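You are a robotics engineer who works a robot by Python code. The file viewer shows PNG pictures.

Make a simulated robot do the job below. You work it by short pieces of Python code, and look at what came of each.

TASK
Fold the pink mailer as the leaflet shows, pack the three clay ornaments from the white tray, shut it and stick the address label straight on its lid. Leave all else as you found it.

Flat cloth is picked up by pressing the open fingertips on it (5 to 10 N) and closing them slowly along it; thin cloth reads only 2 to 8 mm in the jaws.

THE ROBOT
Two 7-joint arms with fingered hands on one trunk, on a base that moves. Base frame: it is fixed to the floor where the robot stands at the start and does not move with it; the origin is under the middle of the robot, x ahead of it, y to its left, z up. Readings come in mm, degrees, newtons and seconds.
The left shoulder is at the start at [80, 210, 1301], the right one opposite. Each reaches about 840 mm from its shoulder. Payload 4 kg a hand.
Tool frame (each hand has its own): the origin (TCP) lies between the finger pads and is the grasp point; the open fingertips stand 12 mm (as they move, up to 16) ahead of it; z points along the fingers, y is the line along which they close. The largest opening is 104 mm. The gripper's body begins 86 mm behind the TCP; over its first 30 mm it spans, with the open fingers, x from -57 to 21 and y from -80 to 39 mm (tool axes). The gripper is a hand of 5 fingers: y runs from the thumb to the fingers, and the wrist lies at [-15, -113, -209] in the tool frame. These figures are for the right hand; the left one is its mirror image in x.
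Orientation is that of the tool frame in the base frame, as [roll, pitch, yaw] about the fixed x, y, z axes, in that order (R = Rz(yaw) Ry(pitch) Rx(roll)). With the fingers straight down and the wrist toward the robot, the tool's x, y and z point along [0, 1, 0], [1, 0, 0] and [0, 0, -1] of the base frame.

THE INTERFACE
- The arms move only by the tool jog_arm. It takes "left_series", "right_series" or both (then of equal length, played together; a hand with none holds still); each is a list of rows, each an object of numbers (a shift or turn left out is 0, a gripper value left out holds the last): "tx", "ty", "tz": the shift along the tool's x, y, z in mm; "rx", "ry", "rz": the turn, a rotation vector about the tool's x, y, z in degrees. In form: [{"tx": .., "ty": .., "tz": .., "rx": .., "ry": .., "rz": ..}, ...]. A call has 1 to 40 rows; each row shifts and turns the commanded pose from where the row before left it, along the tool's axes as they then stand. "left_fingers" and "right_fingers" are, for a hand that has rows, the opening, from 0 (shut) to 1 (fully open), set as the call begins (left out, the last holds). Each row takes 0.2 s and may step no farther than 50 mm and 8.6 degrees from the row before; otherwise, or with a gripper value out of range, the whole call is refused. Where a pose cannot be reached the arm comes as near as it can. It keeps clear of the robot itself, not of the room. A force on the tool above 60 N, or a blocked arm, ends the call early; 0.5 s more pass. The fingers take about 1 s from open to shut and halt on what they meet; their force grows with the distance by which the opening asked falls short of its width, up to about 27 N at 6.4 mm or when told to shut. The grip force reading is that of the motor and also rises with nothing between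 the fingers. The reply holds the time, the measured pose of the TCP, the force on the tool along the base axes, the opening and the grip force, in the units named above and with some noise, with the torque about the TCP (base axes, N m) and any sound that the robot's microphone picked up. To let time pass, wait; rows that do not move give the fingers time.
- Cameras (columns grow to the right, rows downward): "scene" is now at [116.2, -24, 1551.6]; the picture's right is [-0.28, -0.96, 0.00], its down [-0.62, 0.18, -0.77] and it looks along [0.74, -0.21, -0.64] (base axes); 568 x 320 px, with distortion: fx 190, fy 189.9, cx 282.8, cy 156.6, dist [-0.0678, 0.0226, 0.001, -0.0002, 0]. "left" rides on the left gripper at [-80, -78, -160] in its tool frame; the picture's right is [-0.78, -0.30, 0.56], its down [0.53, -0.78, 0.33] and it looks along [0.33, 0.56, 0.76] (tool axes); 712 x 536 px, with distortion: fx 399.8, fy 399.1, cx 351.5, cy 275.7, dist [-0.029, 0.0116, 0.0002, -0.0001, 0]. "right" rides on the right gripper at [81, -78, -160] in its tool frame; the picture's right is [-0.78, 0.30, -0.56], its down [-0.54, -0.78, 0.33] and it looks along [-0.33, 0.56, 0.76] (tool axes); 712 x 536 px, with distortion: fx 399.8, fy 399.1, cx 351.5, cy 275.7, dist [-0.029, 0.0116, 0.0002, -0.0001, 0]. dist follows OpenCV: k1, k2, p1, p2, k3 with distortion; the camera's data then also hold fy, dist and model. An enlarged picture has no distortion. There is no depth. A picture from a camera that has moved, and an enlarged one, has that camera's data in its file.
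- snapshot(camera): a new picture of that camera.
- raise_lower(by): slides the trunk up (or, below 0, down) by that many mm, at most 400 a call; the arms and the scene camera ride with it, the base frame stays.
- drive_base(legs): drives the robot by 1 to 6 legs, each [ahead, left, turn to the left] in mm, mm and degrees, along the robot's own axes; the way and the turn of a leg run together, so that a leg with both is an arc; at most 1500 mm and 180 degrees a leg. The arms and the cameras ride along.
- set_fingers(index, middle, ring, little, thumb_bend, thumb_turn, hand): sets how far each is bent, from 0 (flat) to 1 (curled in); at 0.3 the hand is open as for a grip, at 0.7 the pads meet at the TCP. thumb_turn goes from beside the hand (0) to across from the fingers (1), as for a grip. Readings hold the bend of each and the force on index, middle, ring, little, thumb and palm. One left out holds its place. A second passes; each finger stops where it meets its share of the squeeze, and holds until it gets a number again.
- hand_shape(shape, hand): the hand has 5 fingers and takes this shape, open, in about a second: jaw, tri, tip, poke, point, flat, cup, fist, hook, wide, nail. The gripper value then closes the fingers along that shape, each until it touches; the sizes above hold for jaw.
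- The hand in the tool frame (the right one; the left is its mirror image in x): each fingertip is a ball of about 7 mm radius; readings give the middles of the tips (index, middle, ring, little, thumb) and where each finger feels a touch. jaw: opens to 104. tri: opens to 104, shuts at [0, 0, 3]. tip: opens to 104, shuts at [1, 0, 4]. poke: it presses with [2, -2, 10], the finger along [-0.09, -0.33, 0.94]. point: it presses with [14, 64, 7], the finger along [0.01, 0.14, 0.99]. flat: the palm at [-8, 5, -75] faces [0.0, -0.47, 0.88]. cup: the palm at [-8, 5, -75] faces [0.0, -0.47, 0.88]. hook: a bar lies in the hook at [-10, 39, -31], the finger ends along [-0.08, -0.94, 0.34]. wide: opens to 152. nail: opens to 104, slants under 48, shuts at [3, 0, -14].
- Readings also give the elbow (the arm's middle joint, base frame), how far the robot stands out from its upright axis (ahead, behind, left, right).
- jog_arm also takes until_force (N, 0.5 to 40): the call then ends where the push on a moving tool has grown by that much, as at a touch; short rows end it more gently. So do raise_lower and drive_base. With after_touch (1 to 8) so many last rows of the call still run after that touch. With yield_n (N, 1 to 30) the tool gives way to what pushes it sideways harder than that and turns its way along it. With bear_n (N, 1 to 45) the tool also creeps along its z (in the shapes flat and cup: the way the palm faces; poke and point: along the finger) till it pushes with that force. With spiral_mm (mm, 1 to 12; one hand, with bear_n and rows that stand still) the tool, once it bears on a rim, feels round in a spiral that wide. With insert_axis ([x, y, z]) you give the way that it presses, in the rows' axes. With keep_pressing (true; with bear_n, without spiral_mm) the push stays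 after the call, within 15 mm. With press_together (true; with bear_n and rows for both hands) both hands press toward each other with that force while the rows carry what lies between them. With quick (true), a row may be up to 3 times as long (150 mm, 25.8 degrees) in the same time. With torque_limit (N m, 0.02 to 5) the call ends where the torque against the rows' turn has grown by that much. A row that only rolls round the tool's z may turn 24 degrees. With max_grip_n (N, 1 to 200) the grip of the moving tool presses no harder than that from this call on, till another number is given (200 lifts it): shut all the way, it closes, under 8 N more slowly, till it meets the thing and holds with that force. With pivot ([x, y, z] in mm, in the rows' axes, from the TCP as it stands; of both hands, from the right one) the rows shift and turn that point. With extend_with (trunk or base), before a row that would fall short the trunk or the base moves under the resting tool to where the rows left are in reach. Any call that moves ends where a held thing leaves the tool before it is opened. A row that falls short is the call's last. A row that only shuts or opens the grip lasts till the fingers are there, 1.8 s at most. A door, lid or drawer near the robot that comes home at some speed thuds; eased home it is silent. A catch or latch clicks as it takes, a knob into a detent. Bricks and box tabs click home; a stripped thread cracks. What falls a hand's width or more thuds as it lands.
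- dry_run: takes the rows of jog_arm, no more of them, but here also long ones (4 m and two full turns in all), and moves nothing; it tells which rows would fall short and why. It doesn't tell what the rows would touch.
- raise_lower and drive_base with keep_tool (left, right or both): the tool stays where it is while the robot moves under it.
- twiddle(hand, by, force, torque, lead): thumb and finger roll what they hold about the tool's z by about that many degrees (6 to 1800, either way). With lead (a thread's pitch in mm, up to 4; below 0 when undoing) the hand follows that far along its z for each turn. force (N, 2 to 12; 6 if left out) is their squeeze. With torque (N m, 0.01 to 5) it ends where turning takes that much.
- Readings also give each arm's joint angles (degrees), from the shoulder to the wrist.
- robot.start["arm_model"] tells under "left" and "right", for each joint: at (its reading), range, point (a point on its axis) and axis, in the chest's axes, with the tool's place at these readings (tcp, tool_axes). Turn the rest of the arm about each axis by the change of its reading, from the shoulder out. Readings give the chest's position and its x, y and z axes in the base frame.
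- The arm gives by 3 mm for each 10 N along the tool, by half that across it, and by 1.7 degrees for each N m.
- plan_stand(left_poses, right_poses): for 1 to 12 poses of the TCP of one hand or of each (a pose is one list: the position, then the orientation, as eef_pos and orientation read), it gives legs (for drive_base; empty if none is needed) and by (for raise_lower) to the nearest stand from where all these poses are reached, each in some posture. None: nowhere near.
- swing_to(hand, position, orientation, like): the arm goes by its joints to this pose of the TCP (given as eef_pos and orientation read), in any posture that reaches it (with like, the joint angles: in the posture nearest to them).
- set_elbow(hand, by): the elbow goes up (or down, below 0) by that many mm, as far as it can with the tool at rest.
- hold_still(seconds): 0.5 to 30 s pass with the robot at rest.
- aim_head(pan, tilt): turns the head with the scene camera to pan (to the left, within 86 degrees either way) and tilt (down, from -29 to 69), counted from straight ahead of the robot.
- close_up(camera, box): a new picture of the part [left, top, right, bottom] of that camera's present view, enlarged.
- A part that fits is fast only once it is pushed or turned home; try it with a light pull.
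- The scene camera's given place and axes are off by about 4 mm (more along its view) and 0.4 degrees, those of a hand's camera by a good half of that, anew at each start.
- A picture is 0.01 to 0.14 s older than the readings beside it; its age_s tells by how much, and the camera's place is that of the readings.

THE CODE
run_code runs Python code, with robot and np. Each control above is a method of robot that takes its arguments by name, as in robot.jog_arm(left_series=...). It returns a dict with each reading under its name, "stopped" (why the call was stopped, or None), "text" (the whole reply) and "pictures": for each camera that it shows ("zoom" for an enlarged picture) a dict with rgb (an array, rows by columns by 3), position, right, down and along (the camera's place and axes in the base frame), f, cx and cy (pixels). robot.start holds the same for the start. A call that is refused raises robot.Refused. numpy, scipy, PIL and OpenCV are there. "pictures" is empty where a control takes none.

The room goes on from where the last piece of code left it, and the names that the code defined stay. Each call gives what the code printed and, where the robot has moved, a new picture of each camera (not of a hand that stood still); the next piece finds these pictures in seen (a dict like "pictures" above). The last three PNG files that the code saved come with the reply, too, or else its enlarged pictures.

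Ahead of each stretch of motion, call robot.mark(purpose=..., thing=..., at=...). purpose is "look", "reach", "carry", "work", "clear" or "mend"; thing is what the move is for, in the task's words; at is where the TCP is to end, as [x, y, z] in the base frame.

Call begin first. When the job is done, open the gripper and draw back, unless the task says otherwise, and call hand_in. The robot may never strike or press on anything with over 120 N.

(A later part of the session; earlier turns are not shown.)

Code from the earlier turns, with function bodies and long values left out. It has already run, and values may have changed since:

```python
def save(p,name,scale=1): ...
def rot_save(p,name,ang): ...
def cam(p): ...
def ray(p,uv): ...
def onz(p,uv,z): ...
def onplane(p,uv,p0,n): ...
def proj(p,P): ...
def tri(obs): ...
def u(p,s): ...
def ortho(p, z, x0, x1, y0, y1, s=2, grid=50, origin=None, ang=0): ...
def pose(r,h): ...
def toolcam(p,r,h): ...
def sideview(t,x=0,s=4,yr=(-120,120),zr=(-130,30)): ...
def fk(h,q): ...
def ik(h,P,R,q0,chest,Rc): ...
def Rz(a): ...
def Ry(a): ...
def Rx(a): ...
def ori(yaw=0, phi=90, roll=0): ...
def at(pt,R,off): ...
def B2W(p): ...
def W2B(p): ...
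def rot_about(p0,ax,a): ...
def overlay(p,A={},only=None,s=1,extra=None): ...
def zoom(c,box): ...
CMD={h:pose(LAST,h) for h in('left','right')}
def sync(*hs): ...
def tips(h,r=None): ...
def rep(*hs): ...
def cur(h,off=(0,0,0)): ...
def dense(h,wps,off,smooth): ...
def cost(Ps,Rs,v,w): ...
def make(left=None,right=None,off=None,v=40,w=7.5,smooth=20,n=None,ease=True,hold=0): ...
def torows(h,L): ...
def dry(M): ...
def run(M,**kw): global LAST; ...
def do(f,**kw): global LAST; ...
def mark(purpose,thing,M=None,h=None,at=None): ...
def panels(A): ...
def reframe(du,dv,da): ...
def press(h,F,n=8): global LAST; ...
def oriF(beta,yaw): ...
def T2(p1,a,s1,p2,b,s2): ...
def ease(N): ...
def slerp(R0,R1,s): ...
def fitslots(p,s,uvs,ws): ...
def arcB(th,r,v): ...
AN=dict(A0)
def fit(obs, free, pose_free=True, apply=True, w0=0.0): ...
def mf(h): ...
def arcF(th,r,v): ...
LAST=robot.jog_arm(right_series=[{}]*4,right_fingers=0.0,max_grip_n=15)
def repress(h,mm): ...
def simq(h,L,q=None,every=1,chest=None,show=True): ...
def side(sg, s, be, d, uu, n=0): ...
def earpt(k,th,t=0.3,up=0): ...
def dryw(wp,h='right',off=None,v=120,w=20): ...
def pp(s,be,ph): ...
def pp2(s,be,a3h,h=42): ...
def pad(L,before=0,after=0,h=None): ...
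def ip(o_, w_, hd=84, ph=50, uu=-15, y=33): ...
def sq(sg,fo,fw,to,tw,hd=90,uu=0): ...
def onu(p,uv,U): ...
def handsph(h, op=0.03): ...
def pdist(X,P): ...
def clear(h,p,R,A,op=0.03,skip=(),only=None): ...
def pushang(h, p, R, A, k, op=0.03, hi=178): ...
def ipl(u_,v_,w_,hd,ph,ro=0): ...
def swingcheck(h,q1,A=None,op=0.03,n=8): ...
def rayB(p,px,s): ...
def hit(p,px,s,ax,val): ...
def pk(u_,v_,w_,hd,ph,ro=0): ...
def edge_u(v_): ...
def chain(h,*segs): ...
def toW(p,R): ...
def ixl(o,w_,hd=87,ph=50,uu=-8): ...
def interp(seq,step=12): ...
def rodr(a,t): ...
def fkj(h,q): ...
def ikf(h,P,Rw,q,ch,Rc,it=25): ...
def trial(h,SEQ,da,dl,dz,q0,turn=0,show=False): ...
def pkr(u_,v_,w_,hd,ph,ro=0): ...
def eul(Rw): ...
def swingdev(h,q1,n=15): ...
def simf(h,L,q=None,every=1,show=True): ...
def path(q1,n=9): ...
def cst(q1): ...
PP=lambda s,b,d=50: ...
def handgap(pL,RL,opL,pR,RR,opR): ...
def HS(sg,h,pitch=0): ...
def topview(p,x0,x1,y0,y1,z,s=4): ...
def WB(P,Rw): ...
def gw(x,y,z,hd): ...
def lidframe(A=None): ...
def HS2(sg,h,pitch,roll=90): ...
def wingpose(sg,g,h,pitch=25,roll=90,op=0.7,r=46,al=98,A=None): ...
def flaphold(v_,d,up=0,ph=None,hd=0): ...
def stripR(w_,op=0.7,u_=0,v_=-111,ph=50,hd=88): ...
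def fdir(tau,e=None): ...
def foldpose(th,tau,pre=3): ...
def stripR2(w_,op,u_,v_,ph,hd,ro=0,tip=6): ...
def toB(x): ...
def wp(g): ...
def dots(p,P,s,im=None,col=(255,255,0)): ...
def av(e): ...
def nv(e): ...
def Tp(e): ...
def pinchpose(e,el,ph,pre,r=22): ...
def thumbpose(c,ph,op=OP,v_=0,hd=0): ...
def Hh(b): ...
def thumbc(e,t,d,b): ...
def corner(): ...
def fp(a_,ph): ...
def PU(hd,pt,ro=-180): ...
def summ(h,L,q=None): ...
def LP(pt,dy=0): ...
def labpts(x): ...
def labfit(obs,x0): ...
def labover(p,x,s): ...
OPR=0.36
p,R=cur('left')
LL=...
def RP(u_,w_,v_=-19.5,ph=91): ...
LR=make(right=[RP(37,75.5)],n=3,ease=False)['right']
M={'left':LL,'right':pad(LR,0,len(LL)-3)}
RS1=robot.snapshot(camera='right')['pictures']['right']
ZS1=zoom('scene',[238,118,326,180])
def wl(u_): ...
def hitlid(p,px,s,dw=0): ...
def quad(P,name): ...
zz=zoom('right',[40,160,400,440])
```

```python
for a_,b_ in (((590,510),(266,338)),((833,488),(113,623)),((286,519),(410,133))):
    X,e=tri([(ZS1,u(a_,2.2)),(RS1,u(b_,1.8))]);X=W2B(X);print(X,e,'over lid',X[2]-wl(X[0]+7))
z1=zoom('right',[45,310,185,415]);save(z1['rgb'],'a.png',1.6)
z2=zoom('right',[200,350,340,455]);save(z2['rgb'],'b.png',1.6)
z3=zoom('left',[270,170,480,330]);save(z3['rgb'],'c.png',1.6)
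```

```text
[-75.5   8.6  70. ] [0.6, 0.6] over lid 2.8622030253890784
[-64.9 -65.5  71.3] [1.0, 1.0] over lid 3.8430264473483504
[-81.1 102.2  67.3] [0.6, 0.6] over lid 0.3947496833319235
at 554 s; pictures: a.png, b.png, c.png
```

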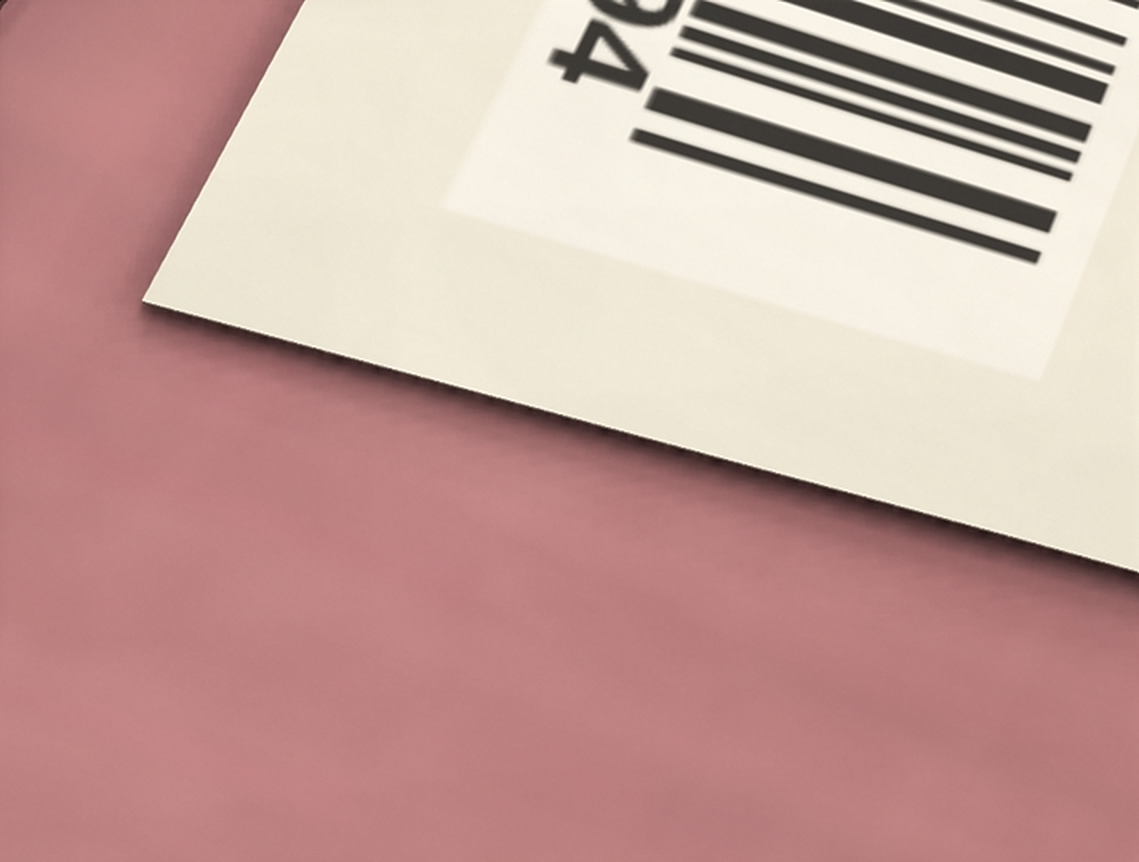

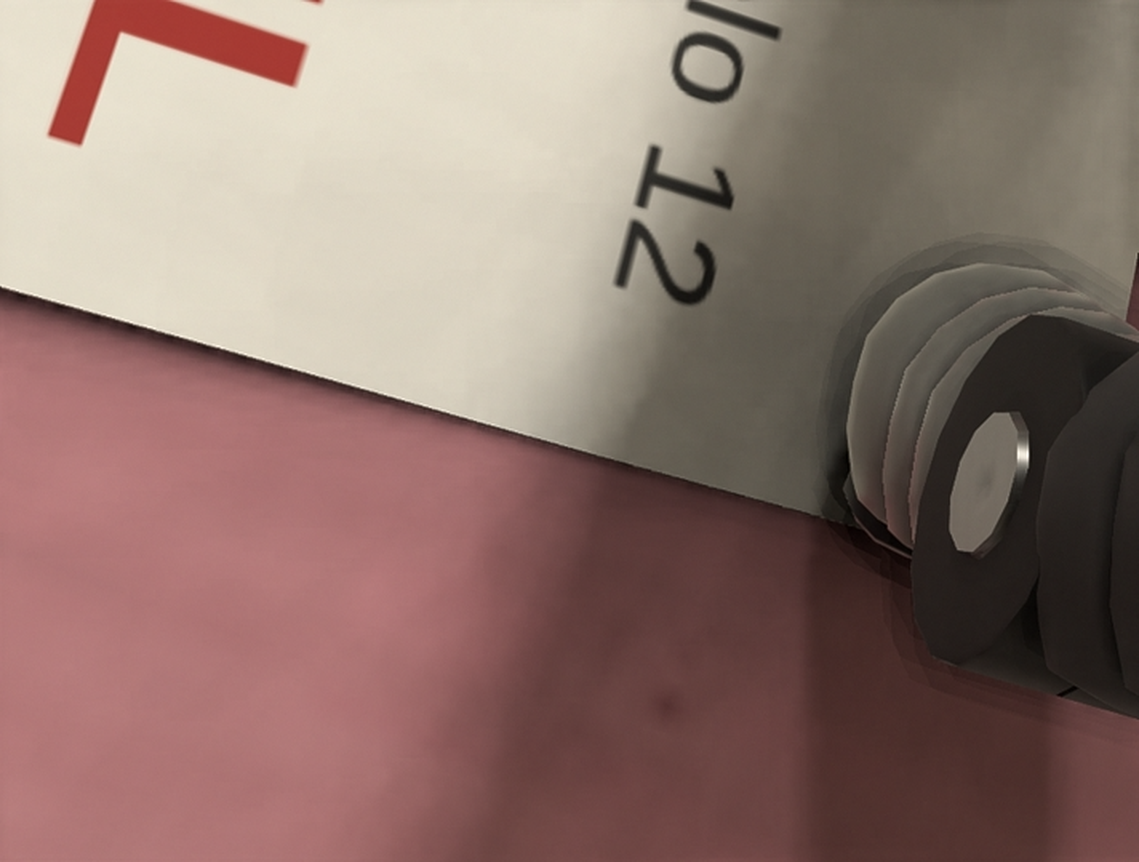

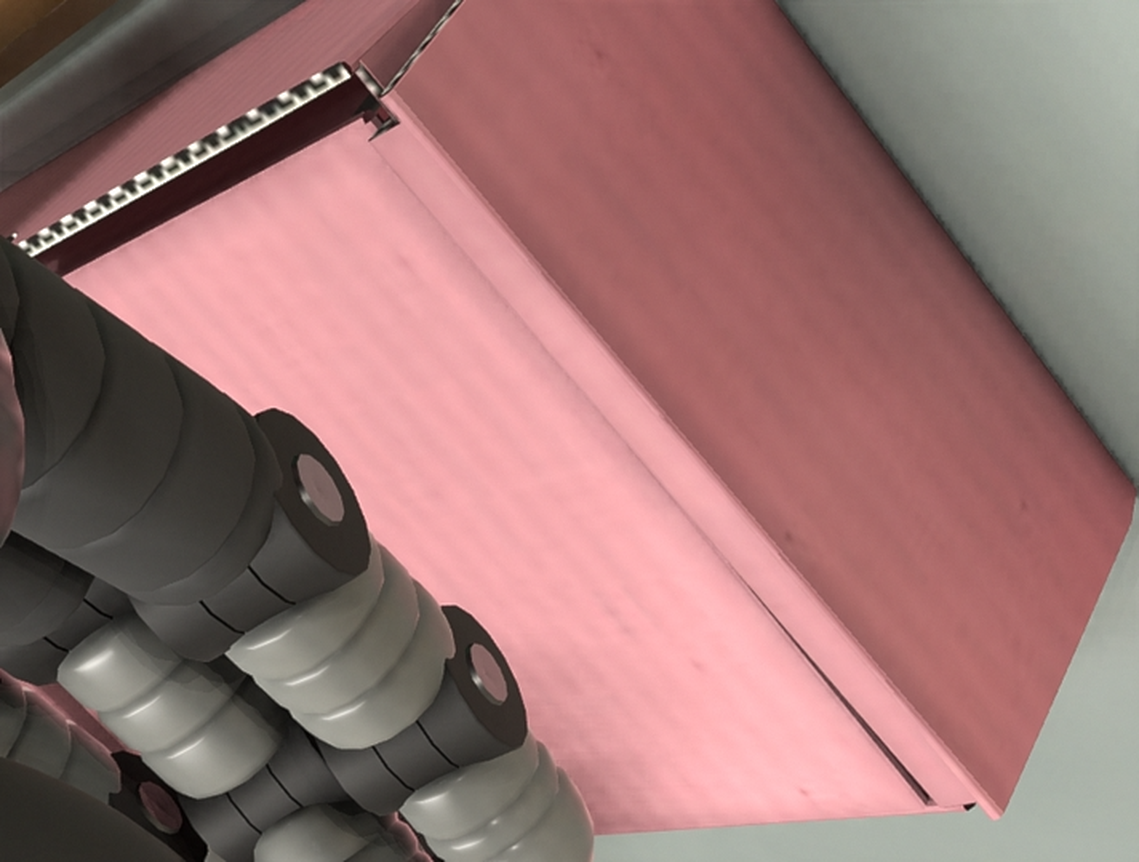

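```python
p,R=cur('right');c=np.array([34,-20.5,71.]);pm=W2B(pose(LAST,'right')[0]);print(p,pm)
def tw(a_,dw=0,ro=0):
    Q=Rz(a_);return (c+Q@(p-c)+[0,0,dw],Q@ori(88,91,ro))
L=make(right=[tw(-1,0.8,-3),tw(-6.5,0.8,-3)],n=7,smooth=0,ease=False)['right']
M={'right':pad(L,0,2)}
mark('mend','address label (set it straight)',M);run(M);print(LAST['right_ft_torque'])
ZS1=zoom('scene',[238,118,326,180]);save(ZS1['rgb'],'a.png',2.2)
RS1=robot.snapshot(camera='right')['pictures']['right'];save(RS1['rgb'],'b.png',1.8)
```

```text
[ 37.  -19.5  75.5] [ 36.6 -19.2  79.3]
t 555.9 stopped None ["right joints allow a turn about the tool's z of: [180.0, -60.0]"]
  right tcp [ 34.  -17.8  78.8] err [-3.1  2.   2.5] 0.9 F [-3.5  0.4  8.5] w 38.1 ff [8.6, 0.0, 0.0, 0.0, 0.0, 0.0] q [20, 63, -66, 63, 79, -68, -48]
    idx [32.7  8.4 75.2] mid [48.4  7.3 75. ] thumb [ 30.  -44.4  75.7]
[0.21, 0.11, 0.12]
at 556 s; pictures: scene, right, a.png, b.png
```

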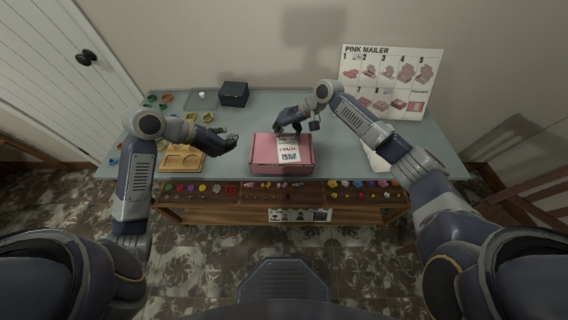

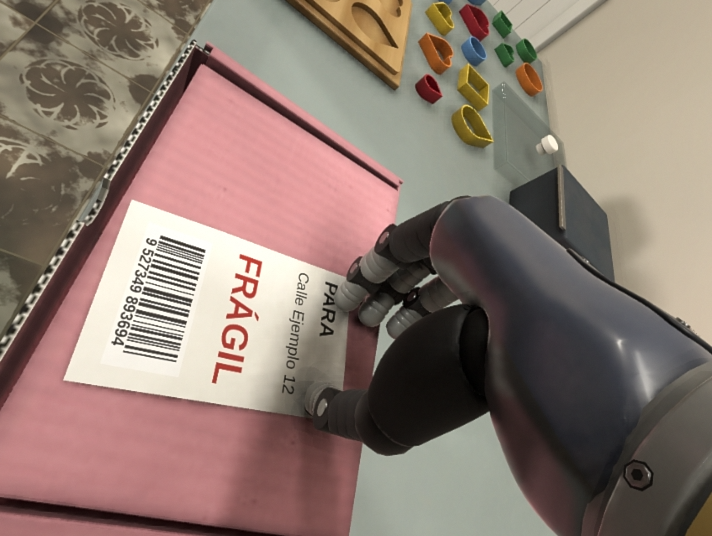

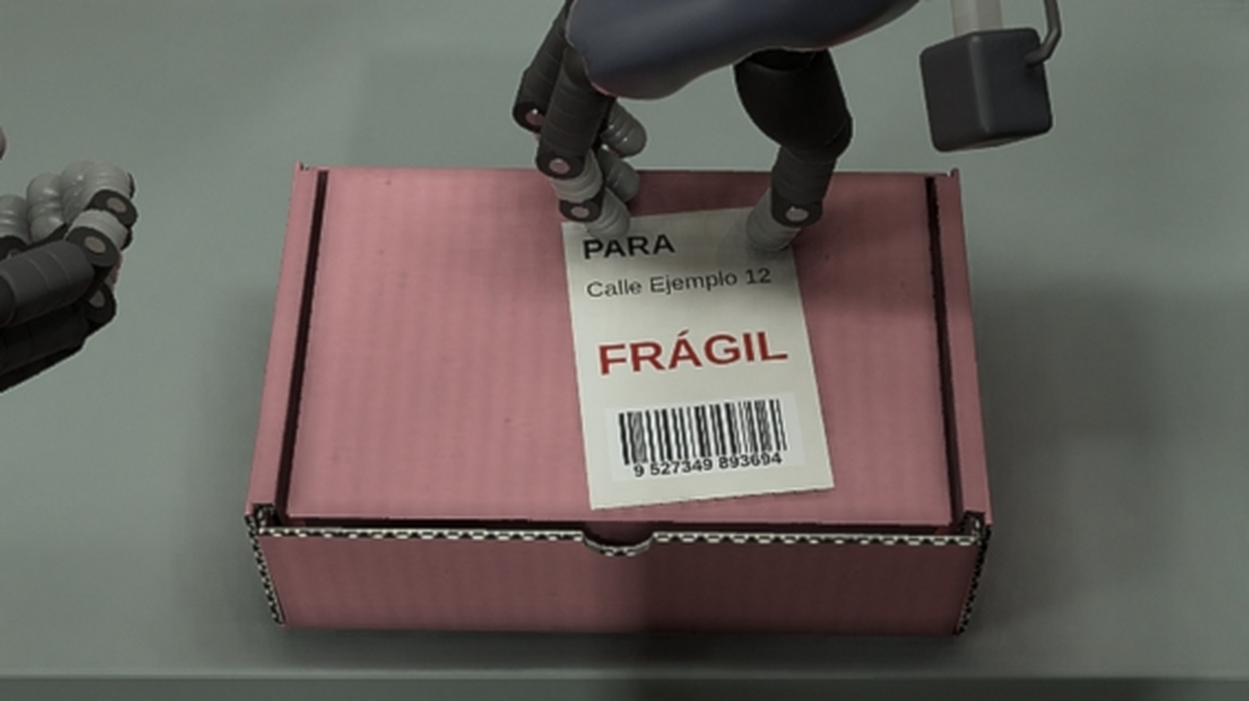

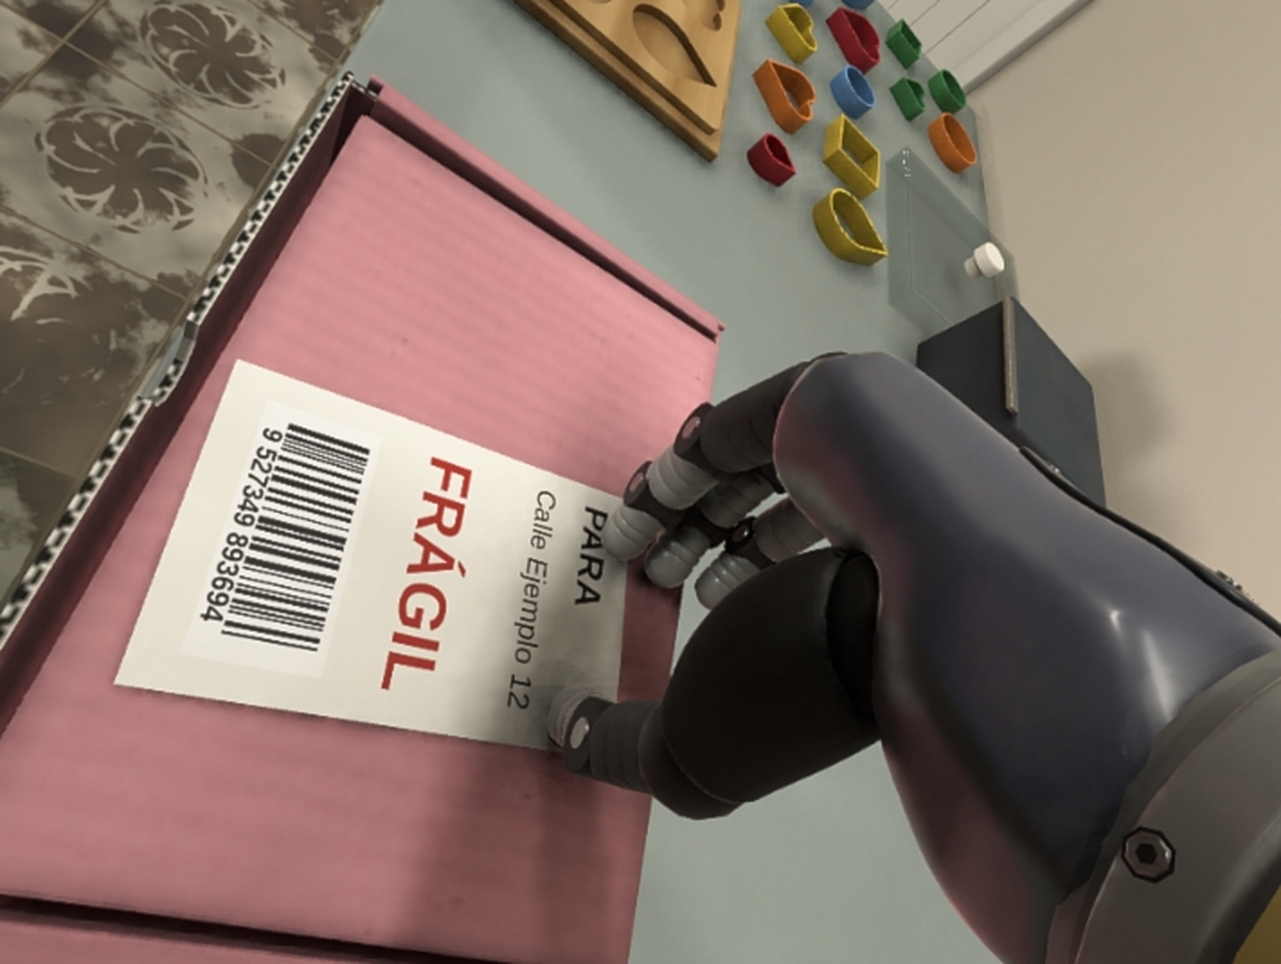

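```python
p,R=cur('right')
L=chain('right',([(p+[-2.5,1.5,4],R)],dict(n=1,ease=False)),([(p+[-3,2,18],ori(86,90))],dict(n=3,ease=False)))
M={'right':pad(L,0,1)}
mark('mend','address label (set it straight)',M);run(M)
ZS1=zoom('scene',[262,124,318,172]);save(ZS1['rgb'],'a.png',2.2)
RS1=zoom('right',[40,170,400,440]);save(RS1['rgb'],'b.png',1.8)
z2=zoom('right',[200,330,360,450]);save(z2['rgb'],'c.png',1.6)
```

```text
t 557.7 stopped None ["right joints allow a turn about the tool's z of: [190.0, -50.0]"]
  right tcp [ 33.2 -18.7  92.9] err [-0.9 -0.9 -1.4] 0.3 F [ 0.3 -0.1 -0.1] w 38.0 ff [0.1, 0.0, 0.1, 0.0, 0.1, 0.0] q [18, 65, -64, 59, 84, -73, -53]
    idx [29.8  7.4 89.7] mid [45.5  7.4 88.8] thumb [ 31.  -45.4  89.6]
at 558 s; pictures: scene, right, a.png, b.png, c.png
```

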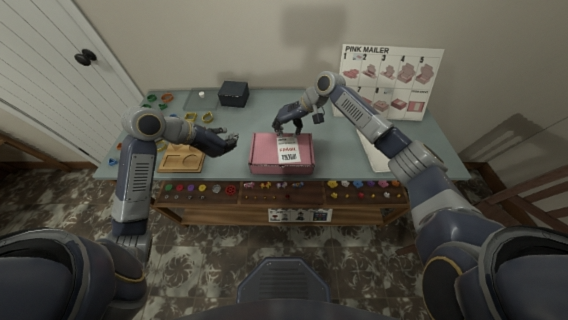

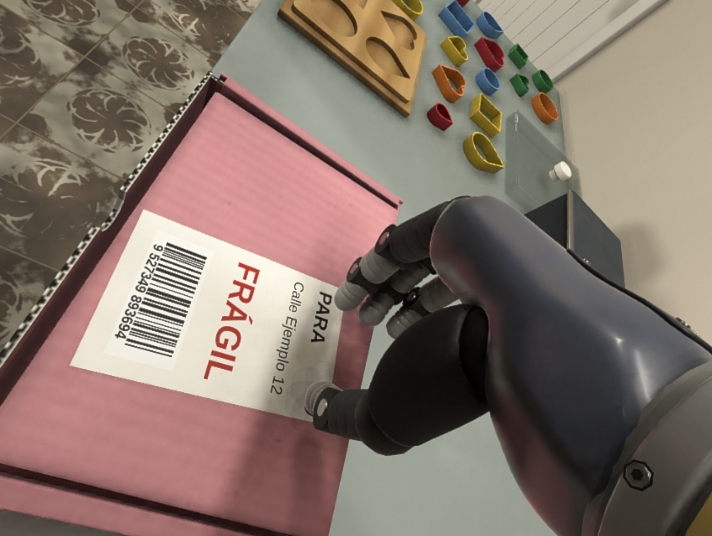

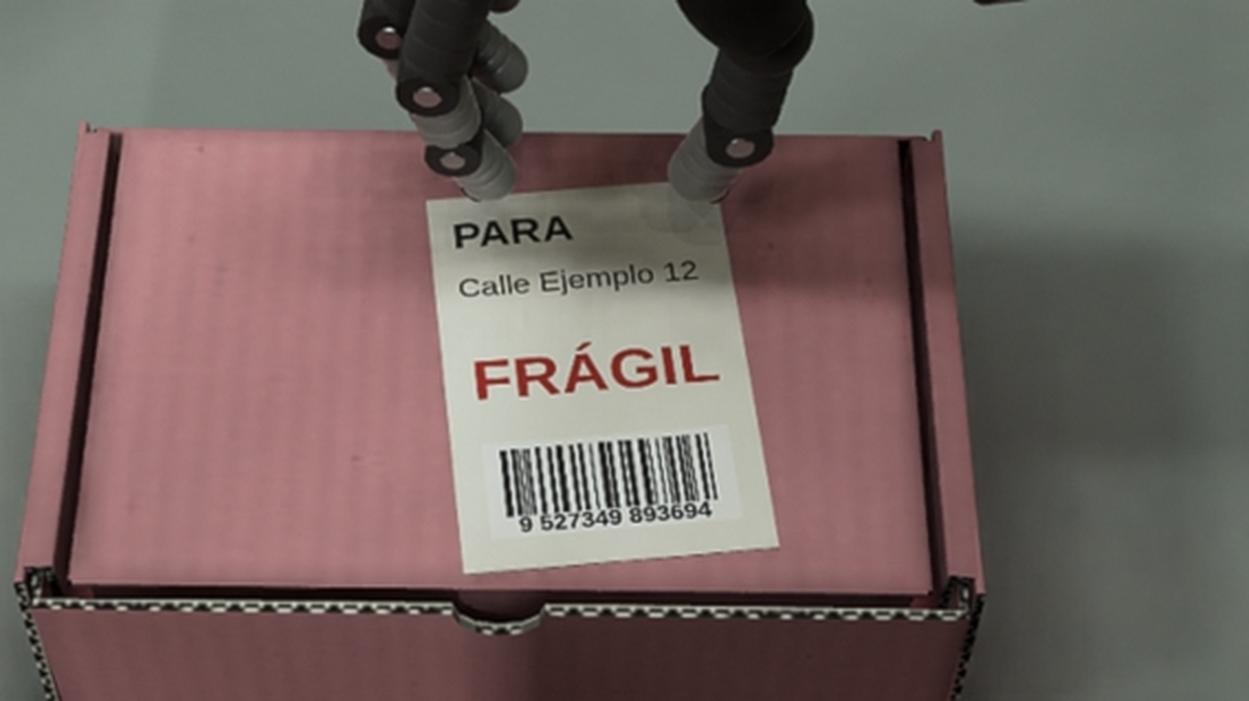

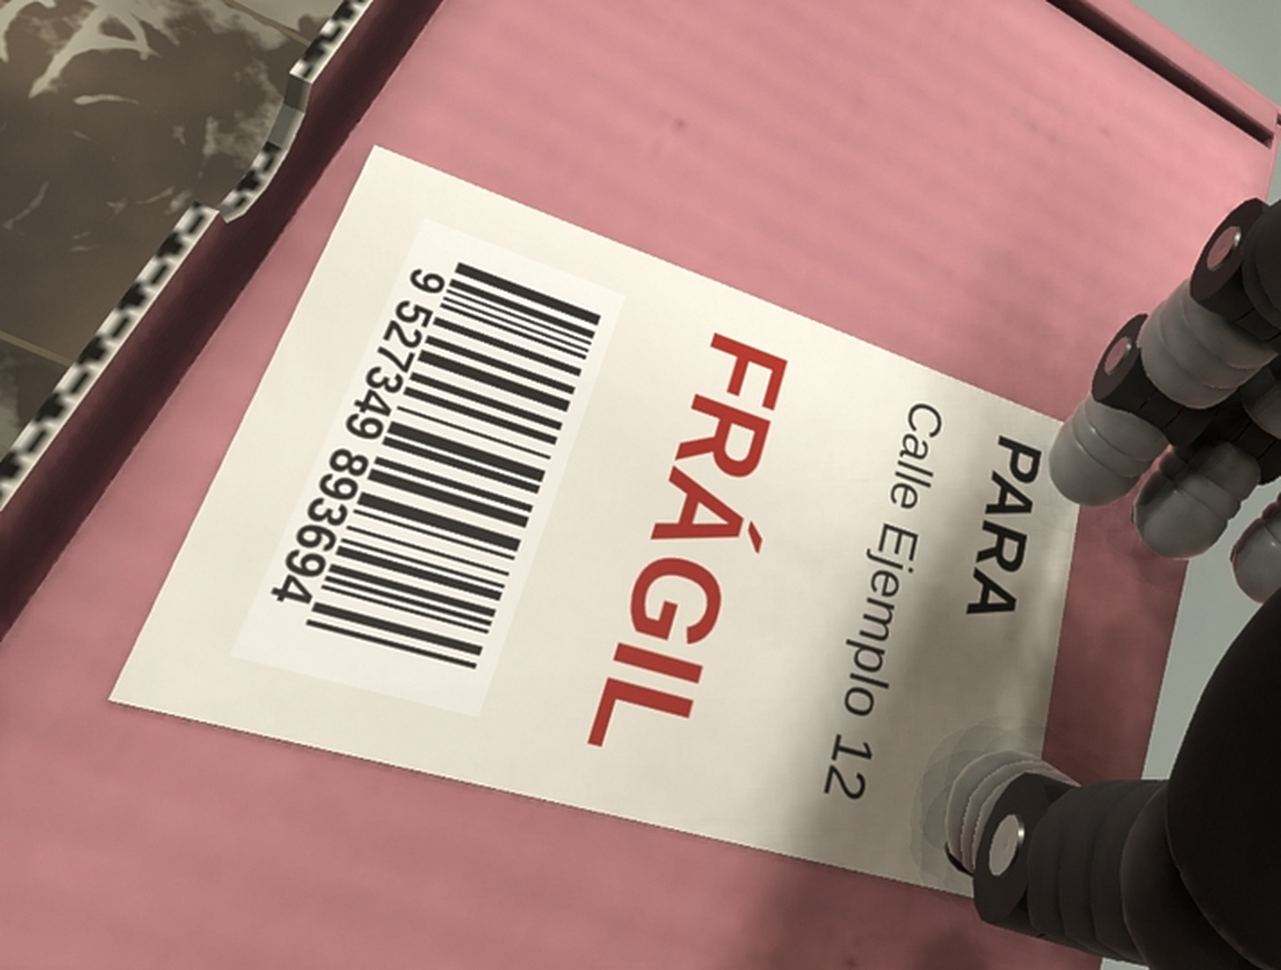

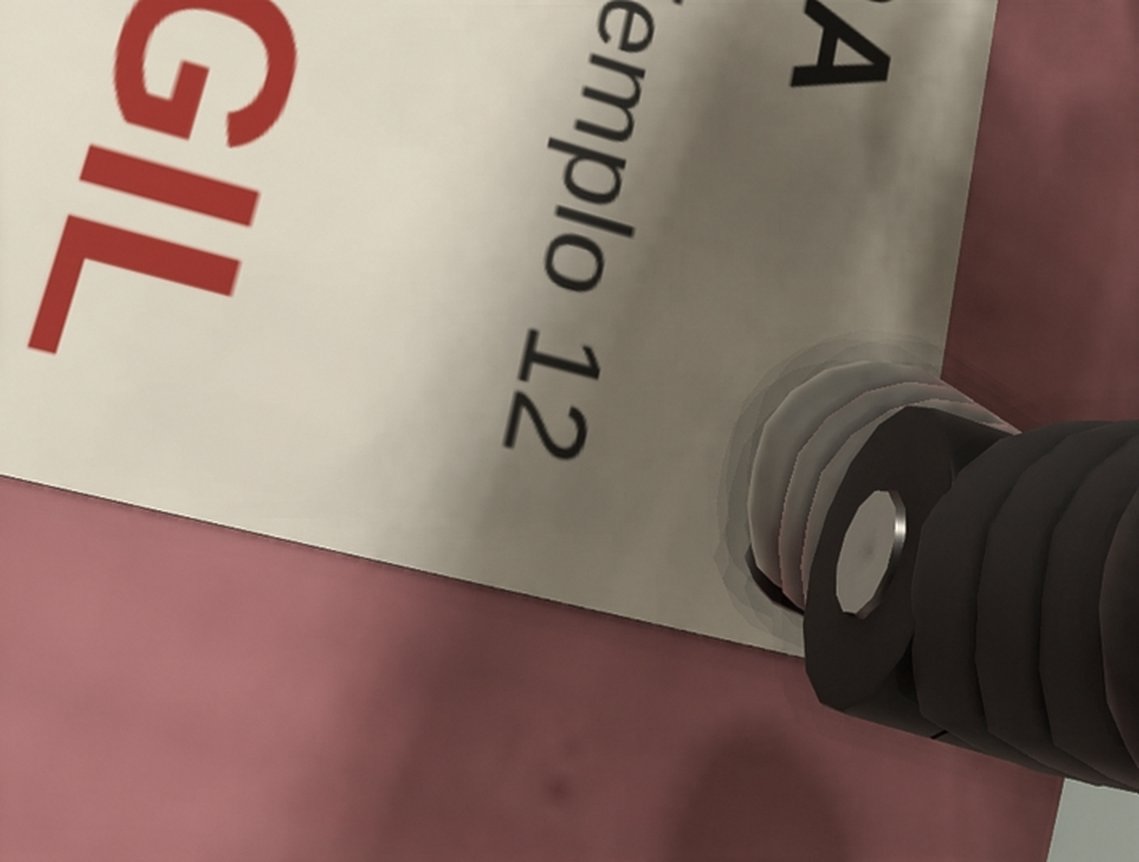

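```python
for a_,b_ in (((464,575),(374,145)),((779,547),(108,701))):
    X,e=tri([(ZS1,u(a_,2.2)),(RS1,u(b_,1.8))]);X=W2B(X);print(X,e,'over lid',X[2]-wl(X[0]+7))
quad(np.array([hitlid(ZS1,c,2.2) for c in [(70,583),(932,594),(899,141),(123,133)]]),'lid')
quad(np.array([hitlid(ZS1,c,2.2,.6) for c in [(464,575),(779,547),(716,178),(426,200)]]),'label')
z1=zoom('right',[50,300,190,405]);save(z1['rgb'],'a.png',1.6)
z3=zoom('left',[270,170,480,330]);save(z3['rgb'],'c.png',1.2)
for k in [x for x in dir(robot) if not x.startswith('_')]: print(k,end=' ')
```

```text
[-75.2   8.4  69. ] [0.6, 0.6] over lid 1.9232772901316935
[-64.6 -65.9  70. ] [0.9, 0.9] over lid 2.456370367978593
lid [[-80.7, 101.6, 66.6], [-74.6, -103.2, 66.9], [63.9, -99.4, 72.1], [57.5, 106.0, 71.9]] c [-8.5  1.2 69.4] ang 1.71 1.75 [np.float64(205.0), np.float64(138.6), np.float64(205.5), np.float64(138.4)]
label [[-74.7, 8.0, 67.5], [-63.5, -67.0, 67.9], [48.7, -51.1, 72.2], [38.1, 24.3, 71.7]] c [-12.8 -21.5  69.8] ang 8.13 8.25 [np.float64(75.8), np.float64(113.5), np.float64(76.1), np.float64(114.0)]
Refused start
at 558 s; pictures: a.png, c.png
```

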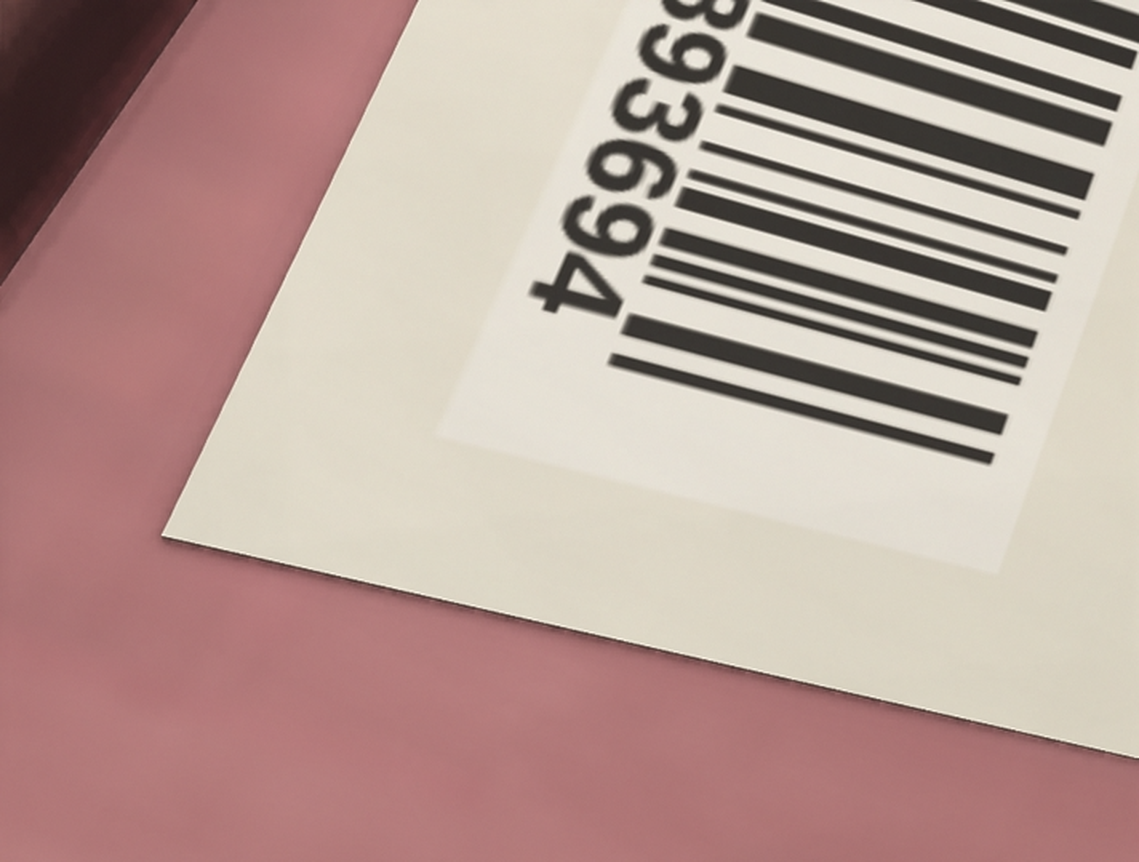

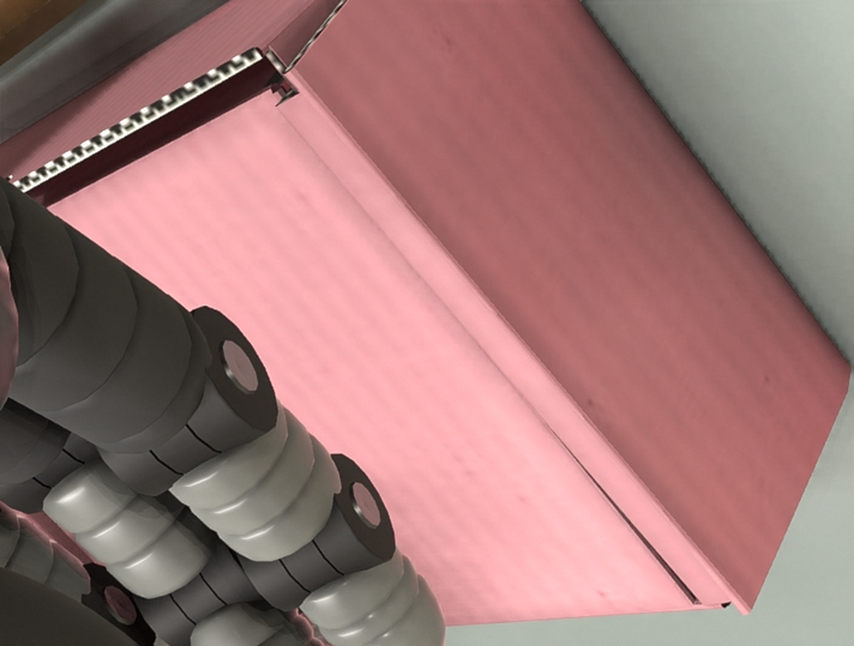

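```python
TN=np.array([3,-30.5,12.]);Rn=ori(92,84)
def tn(u_,v_,w_): return (np.array([u_,v_,w_])-Rn@TN,Rn)
L=make(right=[tn(-35,-72,82),tn(-52,-78,76),tn(-52,-78,68.5)],v=20,w=5,smooth=8)['right'];print(summ('right',L)[1],handgap(*cur('left'),0.08,*tn(-52,-55,66),OPR))
M={'right':L};mark('mend','address label (set it straight)',M);run(M)
M={'right':[CMD['right']]*4};run(M,bear_n=1.5);print(LAST['right_touch'],LAST['right_mean force'])
RS1=robot.snapshot(camera='right')['pictures']['right'];save(RS1['rgb'],'b.png',1.6)
ZS1=zoom('scene',[262,124,318,172]);save(ZS1['rgb'],'a.png',2.2)
```

```text
n 7 q [33, 53, -67, 79, 84, -77, -56] j6 -76..-73 step 4 marg 38 e 0.1 elbow [-255. -369.  206.] minw 206 (124, (26, 4))
t 559.8 stopped None ["right joints allow a turn about the tool's z of: [200.0, -130.0]"]
  right tcp [-51.1 -50.1  82.4] err [-1.1 -1.3 -1.2] 0.3 F [-0.3  0.   0. ] w 38.0 ff [0.1, 0.1, 0.0, 0.1, 0.0, 0.1] q [34, 53, -67, 80, 84, -77, -56]
    idx [-57.2 -24.4  81.7] mid [-41.7 -22.6  81. ] thumb [-50.5 -76.5  76.5]
t 561.0 stopped None ["right joints allow a turn about the tool's z of: [200.0, -130.0]"]
  right tcp [-50.1 -49.   80.3] err [0. 0. 0.] 0.0 F [-1.2 -1.5  1. ] w 38.0 ff [0.0, 0.1, 0.0, 0.0, 0.7, 0.0] q [34, 53, -67, 80, 83, -77, -56]
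    idx [-56.3 -23.2  79.6] mid [-40.7 -21.4  78.9] thumb [-49.5 -75.3  74.4]
[None, None, None, None, [4.4, -29.4, 11.6]] [0.11, 0.07, -0.07]
at 561 s; pictures: scene, right, b.png, a.png
```

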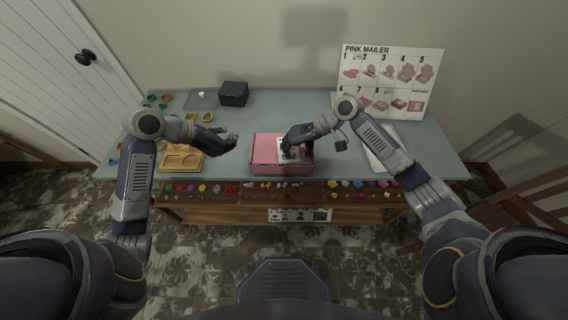

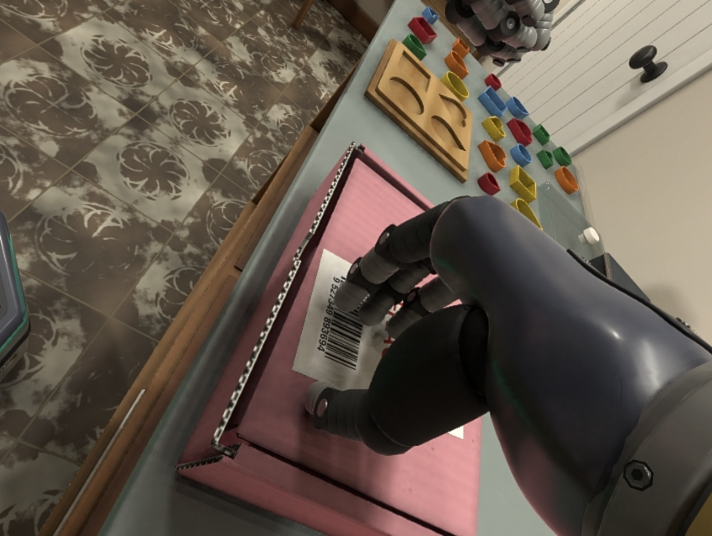

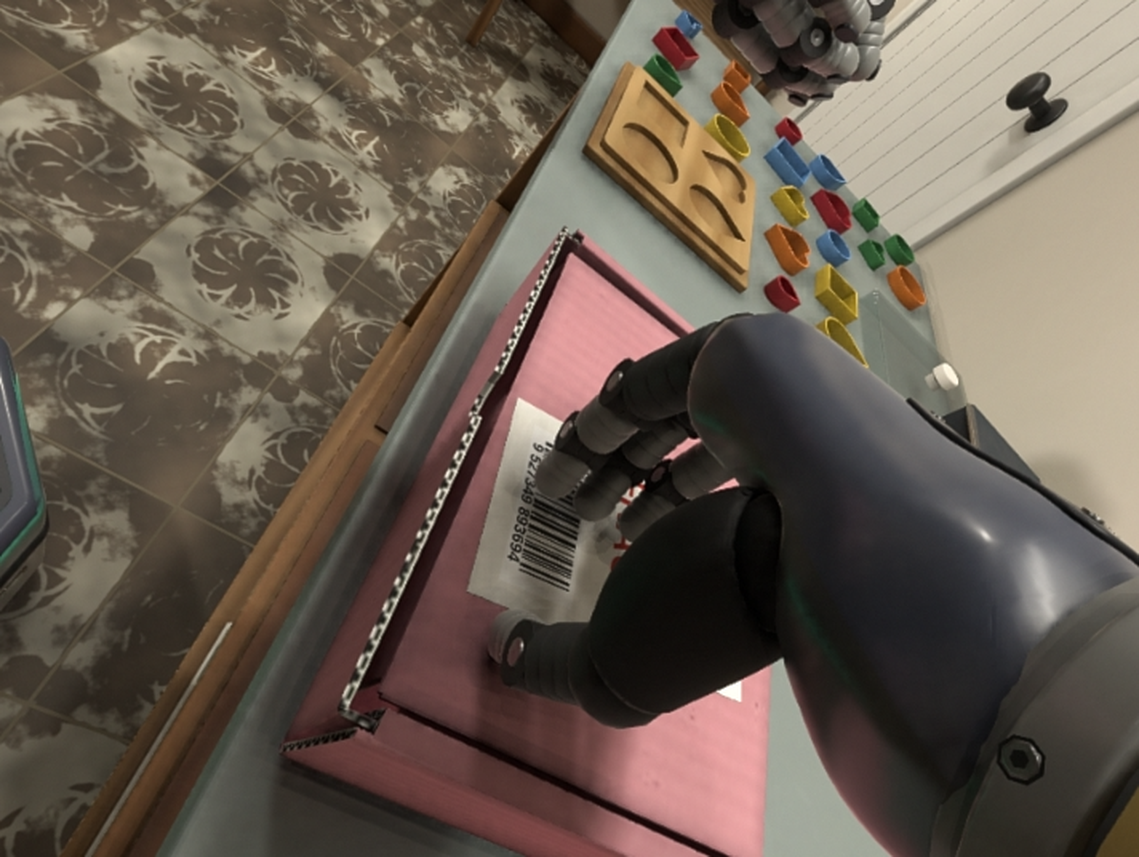

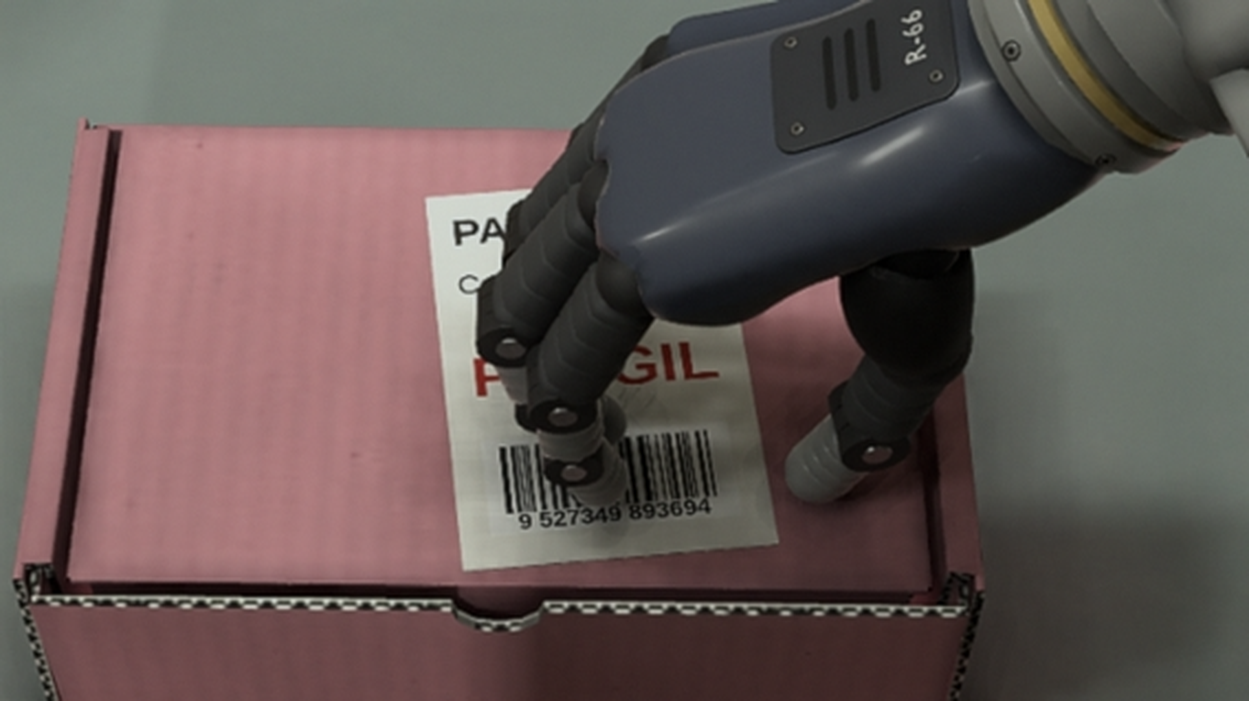

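```python
p,R=cur('right')
M={'right':pad(make(right=[(p+[-0.5,15,-0.2],R)],n=7,ease=False)['right'],0,2)};mark('mend','address label (set it straight)',M);run(M);print(LAST['right_touch'],LAST['right_mean force'])
RS1=zoom('right',[220,220,480,480]);save(RS1['rgb'],'b.png',1.6)
ZS1=zoom('scene',[262,124,318,172]);save(ZS1['rgb'],'a.png',2.2)
```

```text
t 562.9 stopped None ["right joints allow a turn about the tool's z of: [200.0, -130.0]"]
  right tcp [-51.4 -34.2  80.3] err [-0.8 -0.2  0.2] 0.0 F [ 1.  -0.4  1.4] w 38.1 ff [0.0, 0.0, 0.1, 0.0, 1.3, 0.0] q [31, 53, -67, 80, 83, -76, -54]
    idx [-57.6  -8.4  79.6] mid [-42.   -6.6  78.9] thumb [-50.8 -60.5  74.4]
[None, None, None, None, [4.3, -29.7, 12.6]] [-0.07, -0.56, 1.31]
at 563 s; pictures: scene, right, b.png, a.png
```

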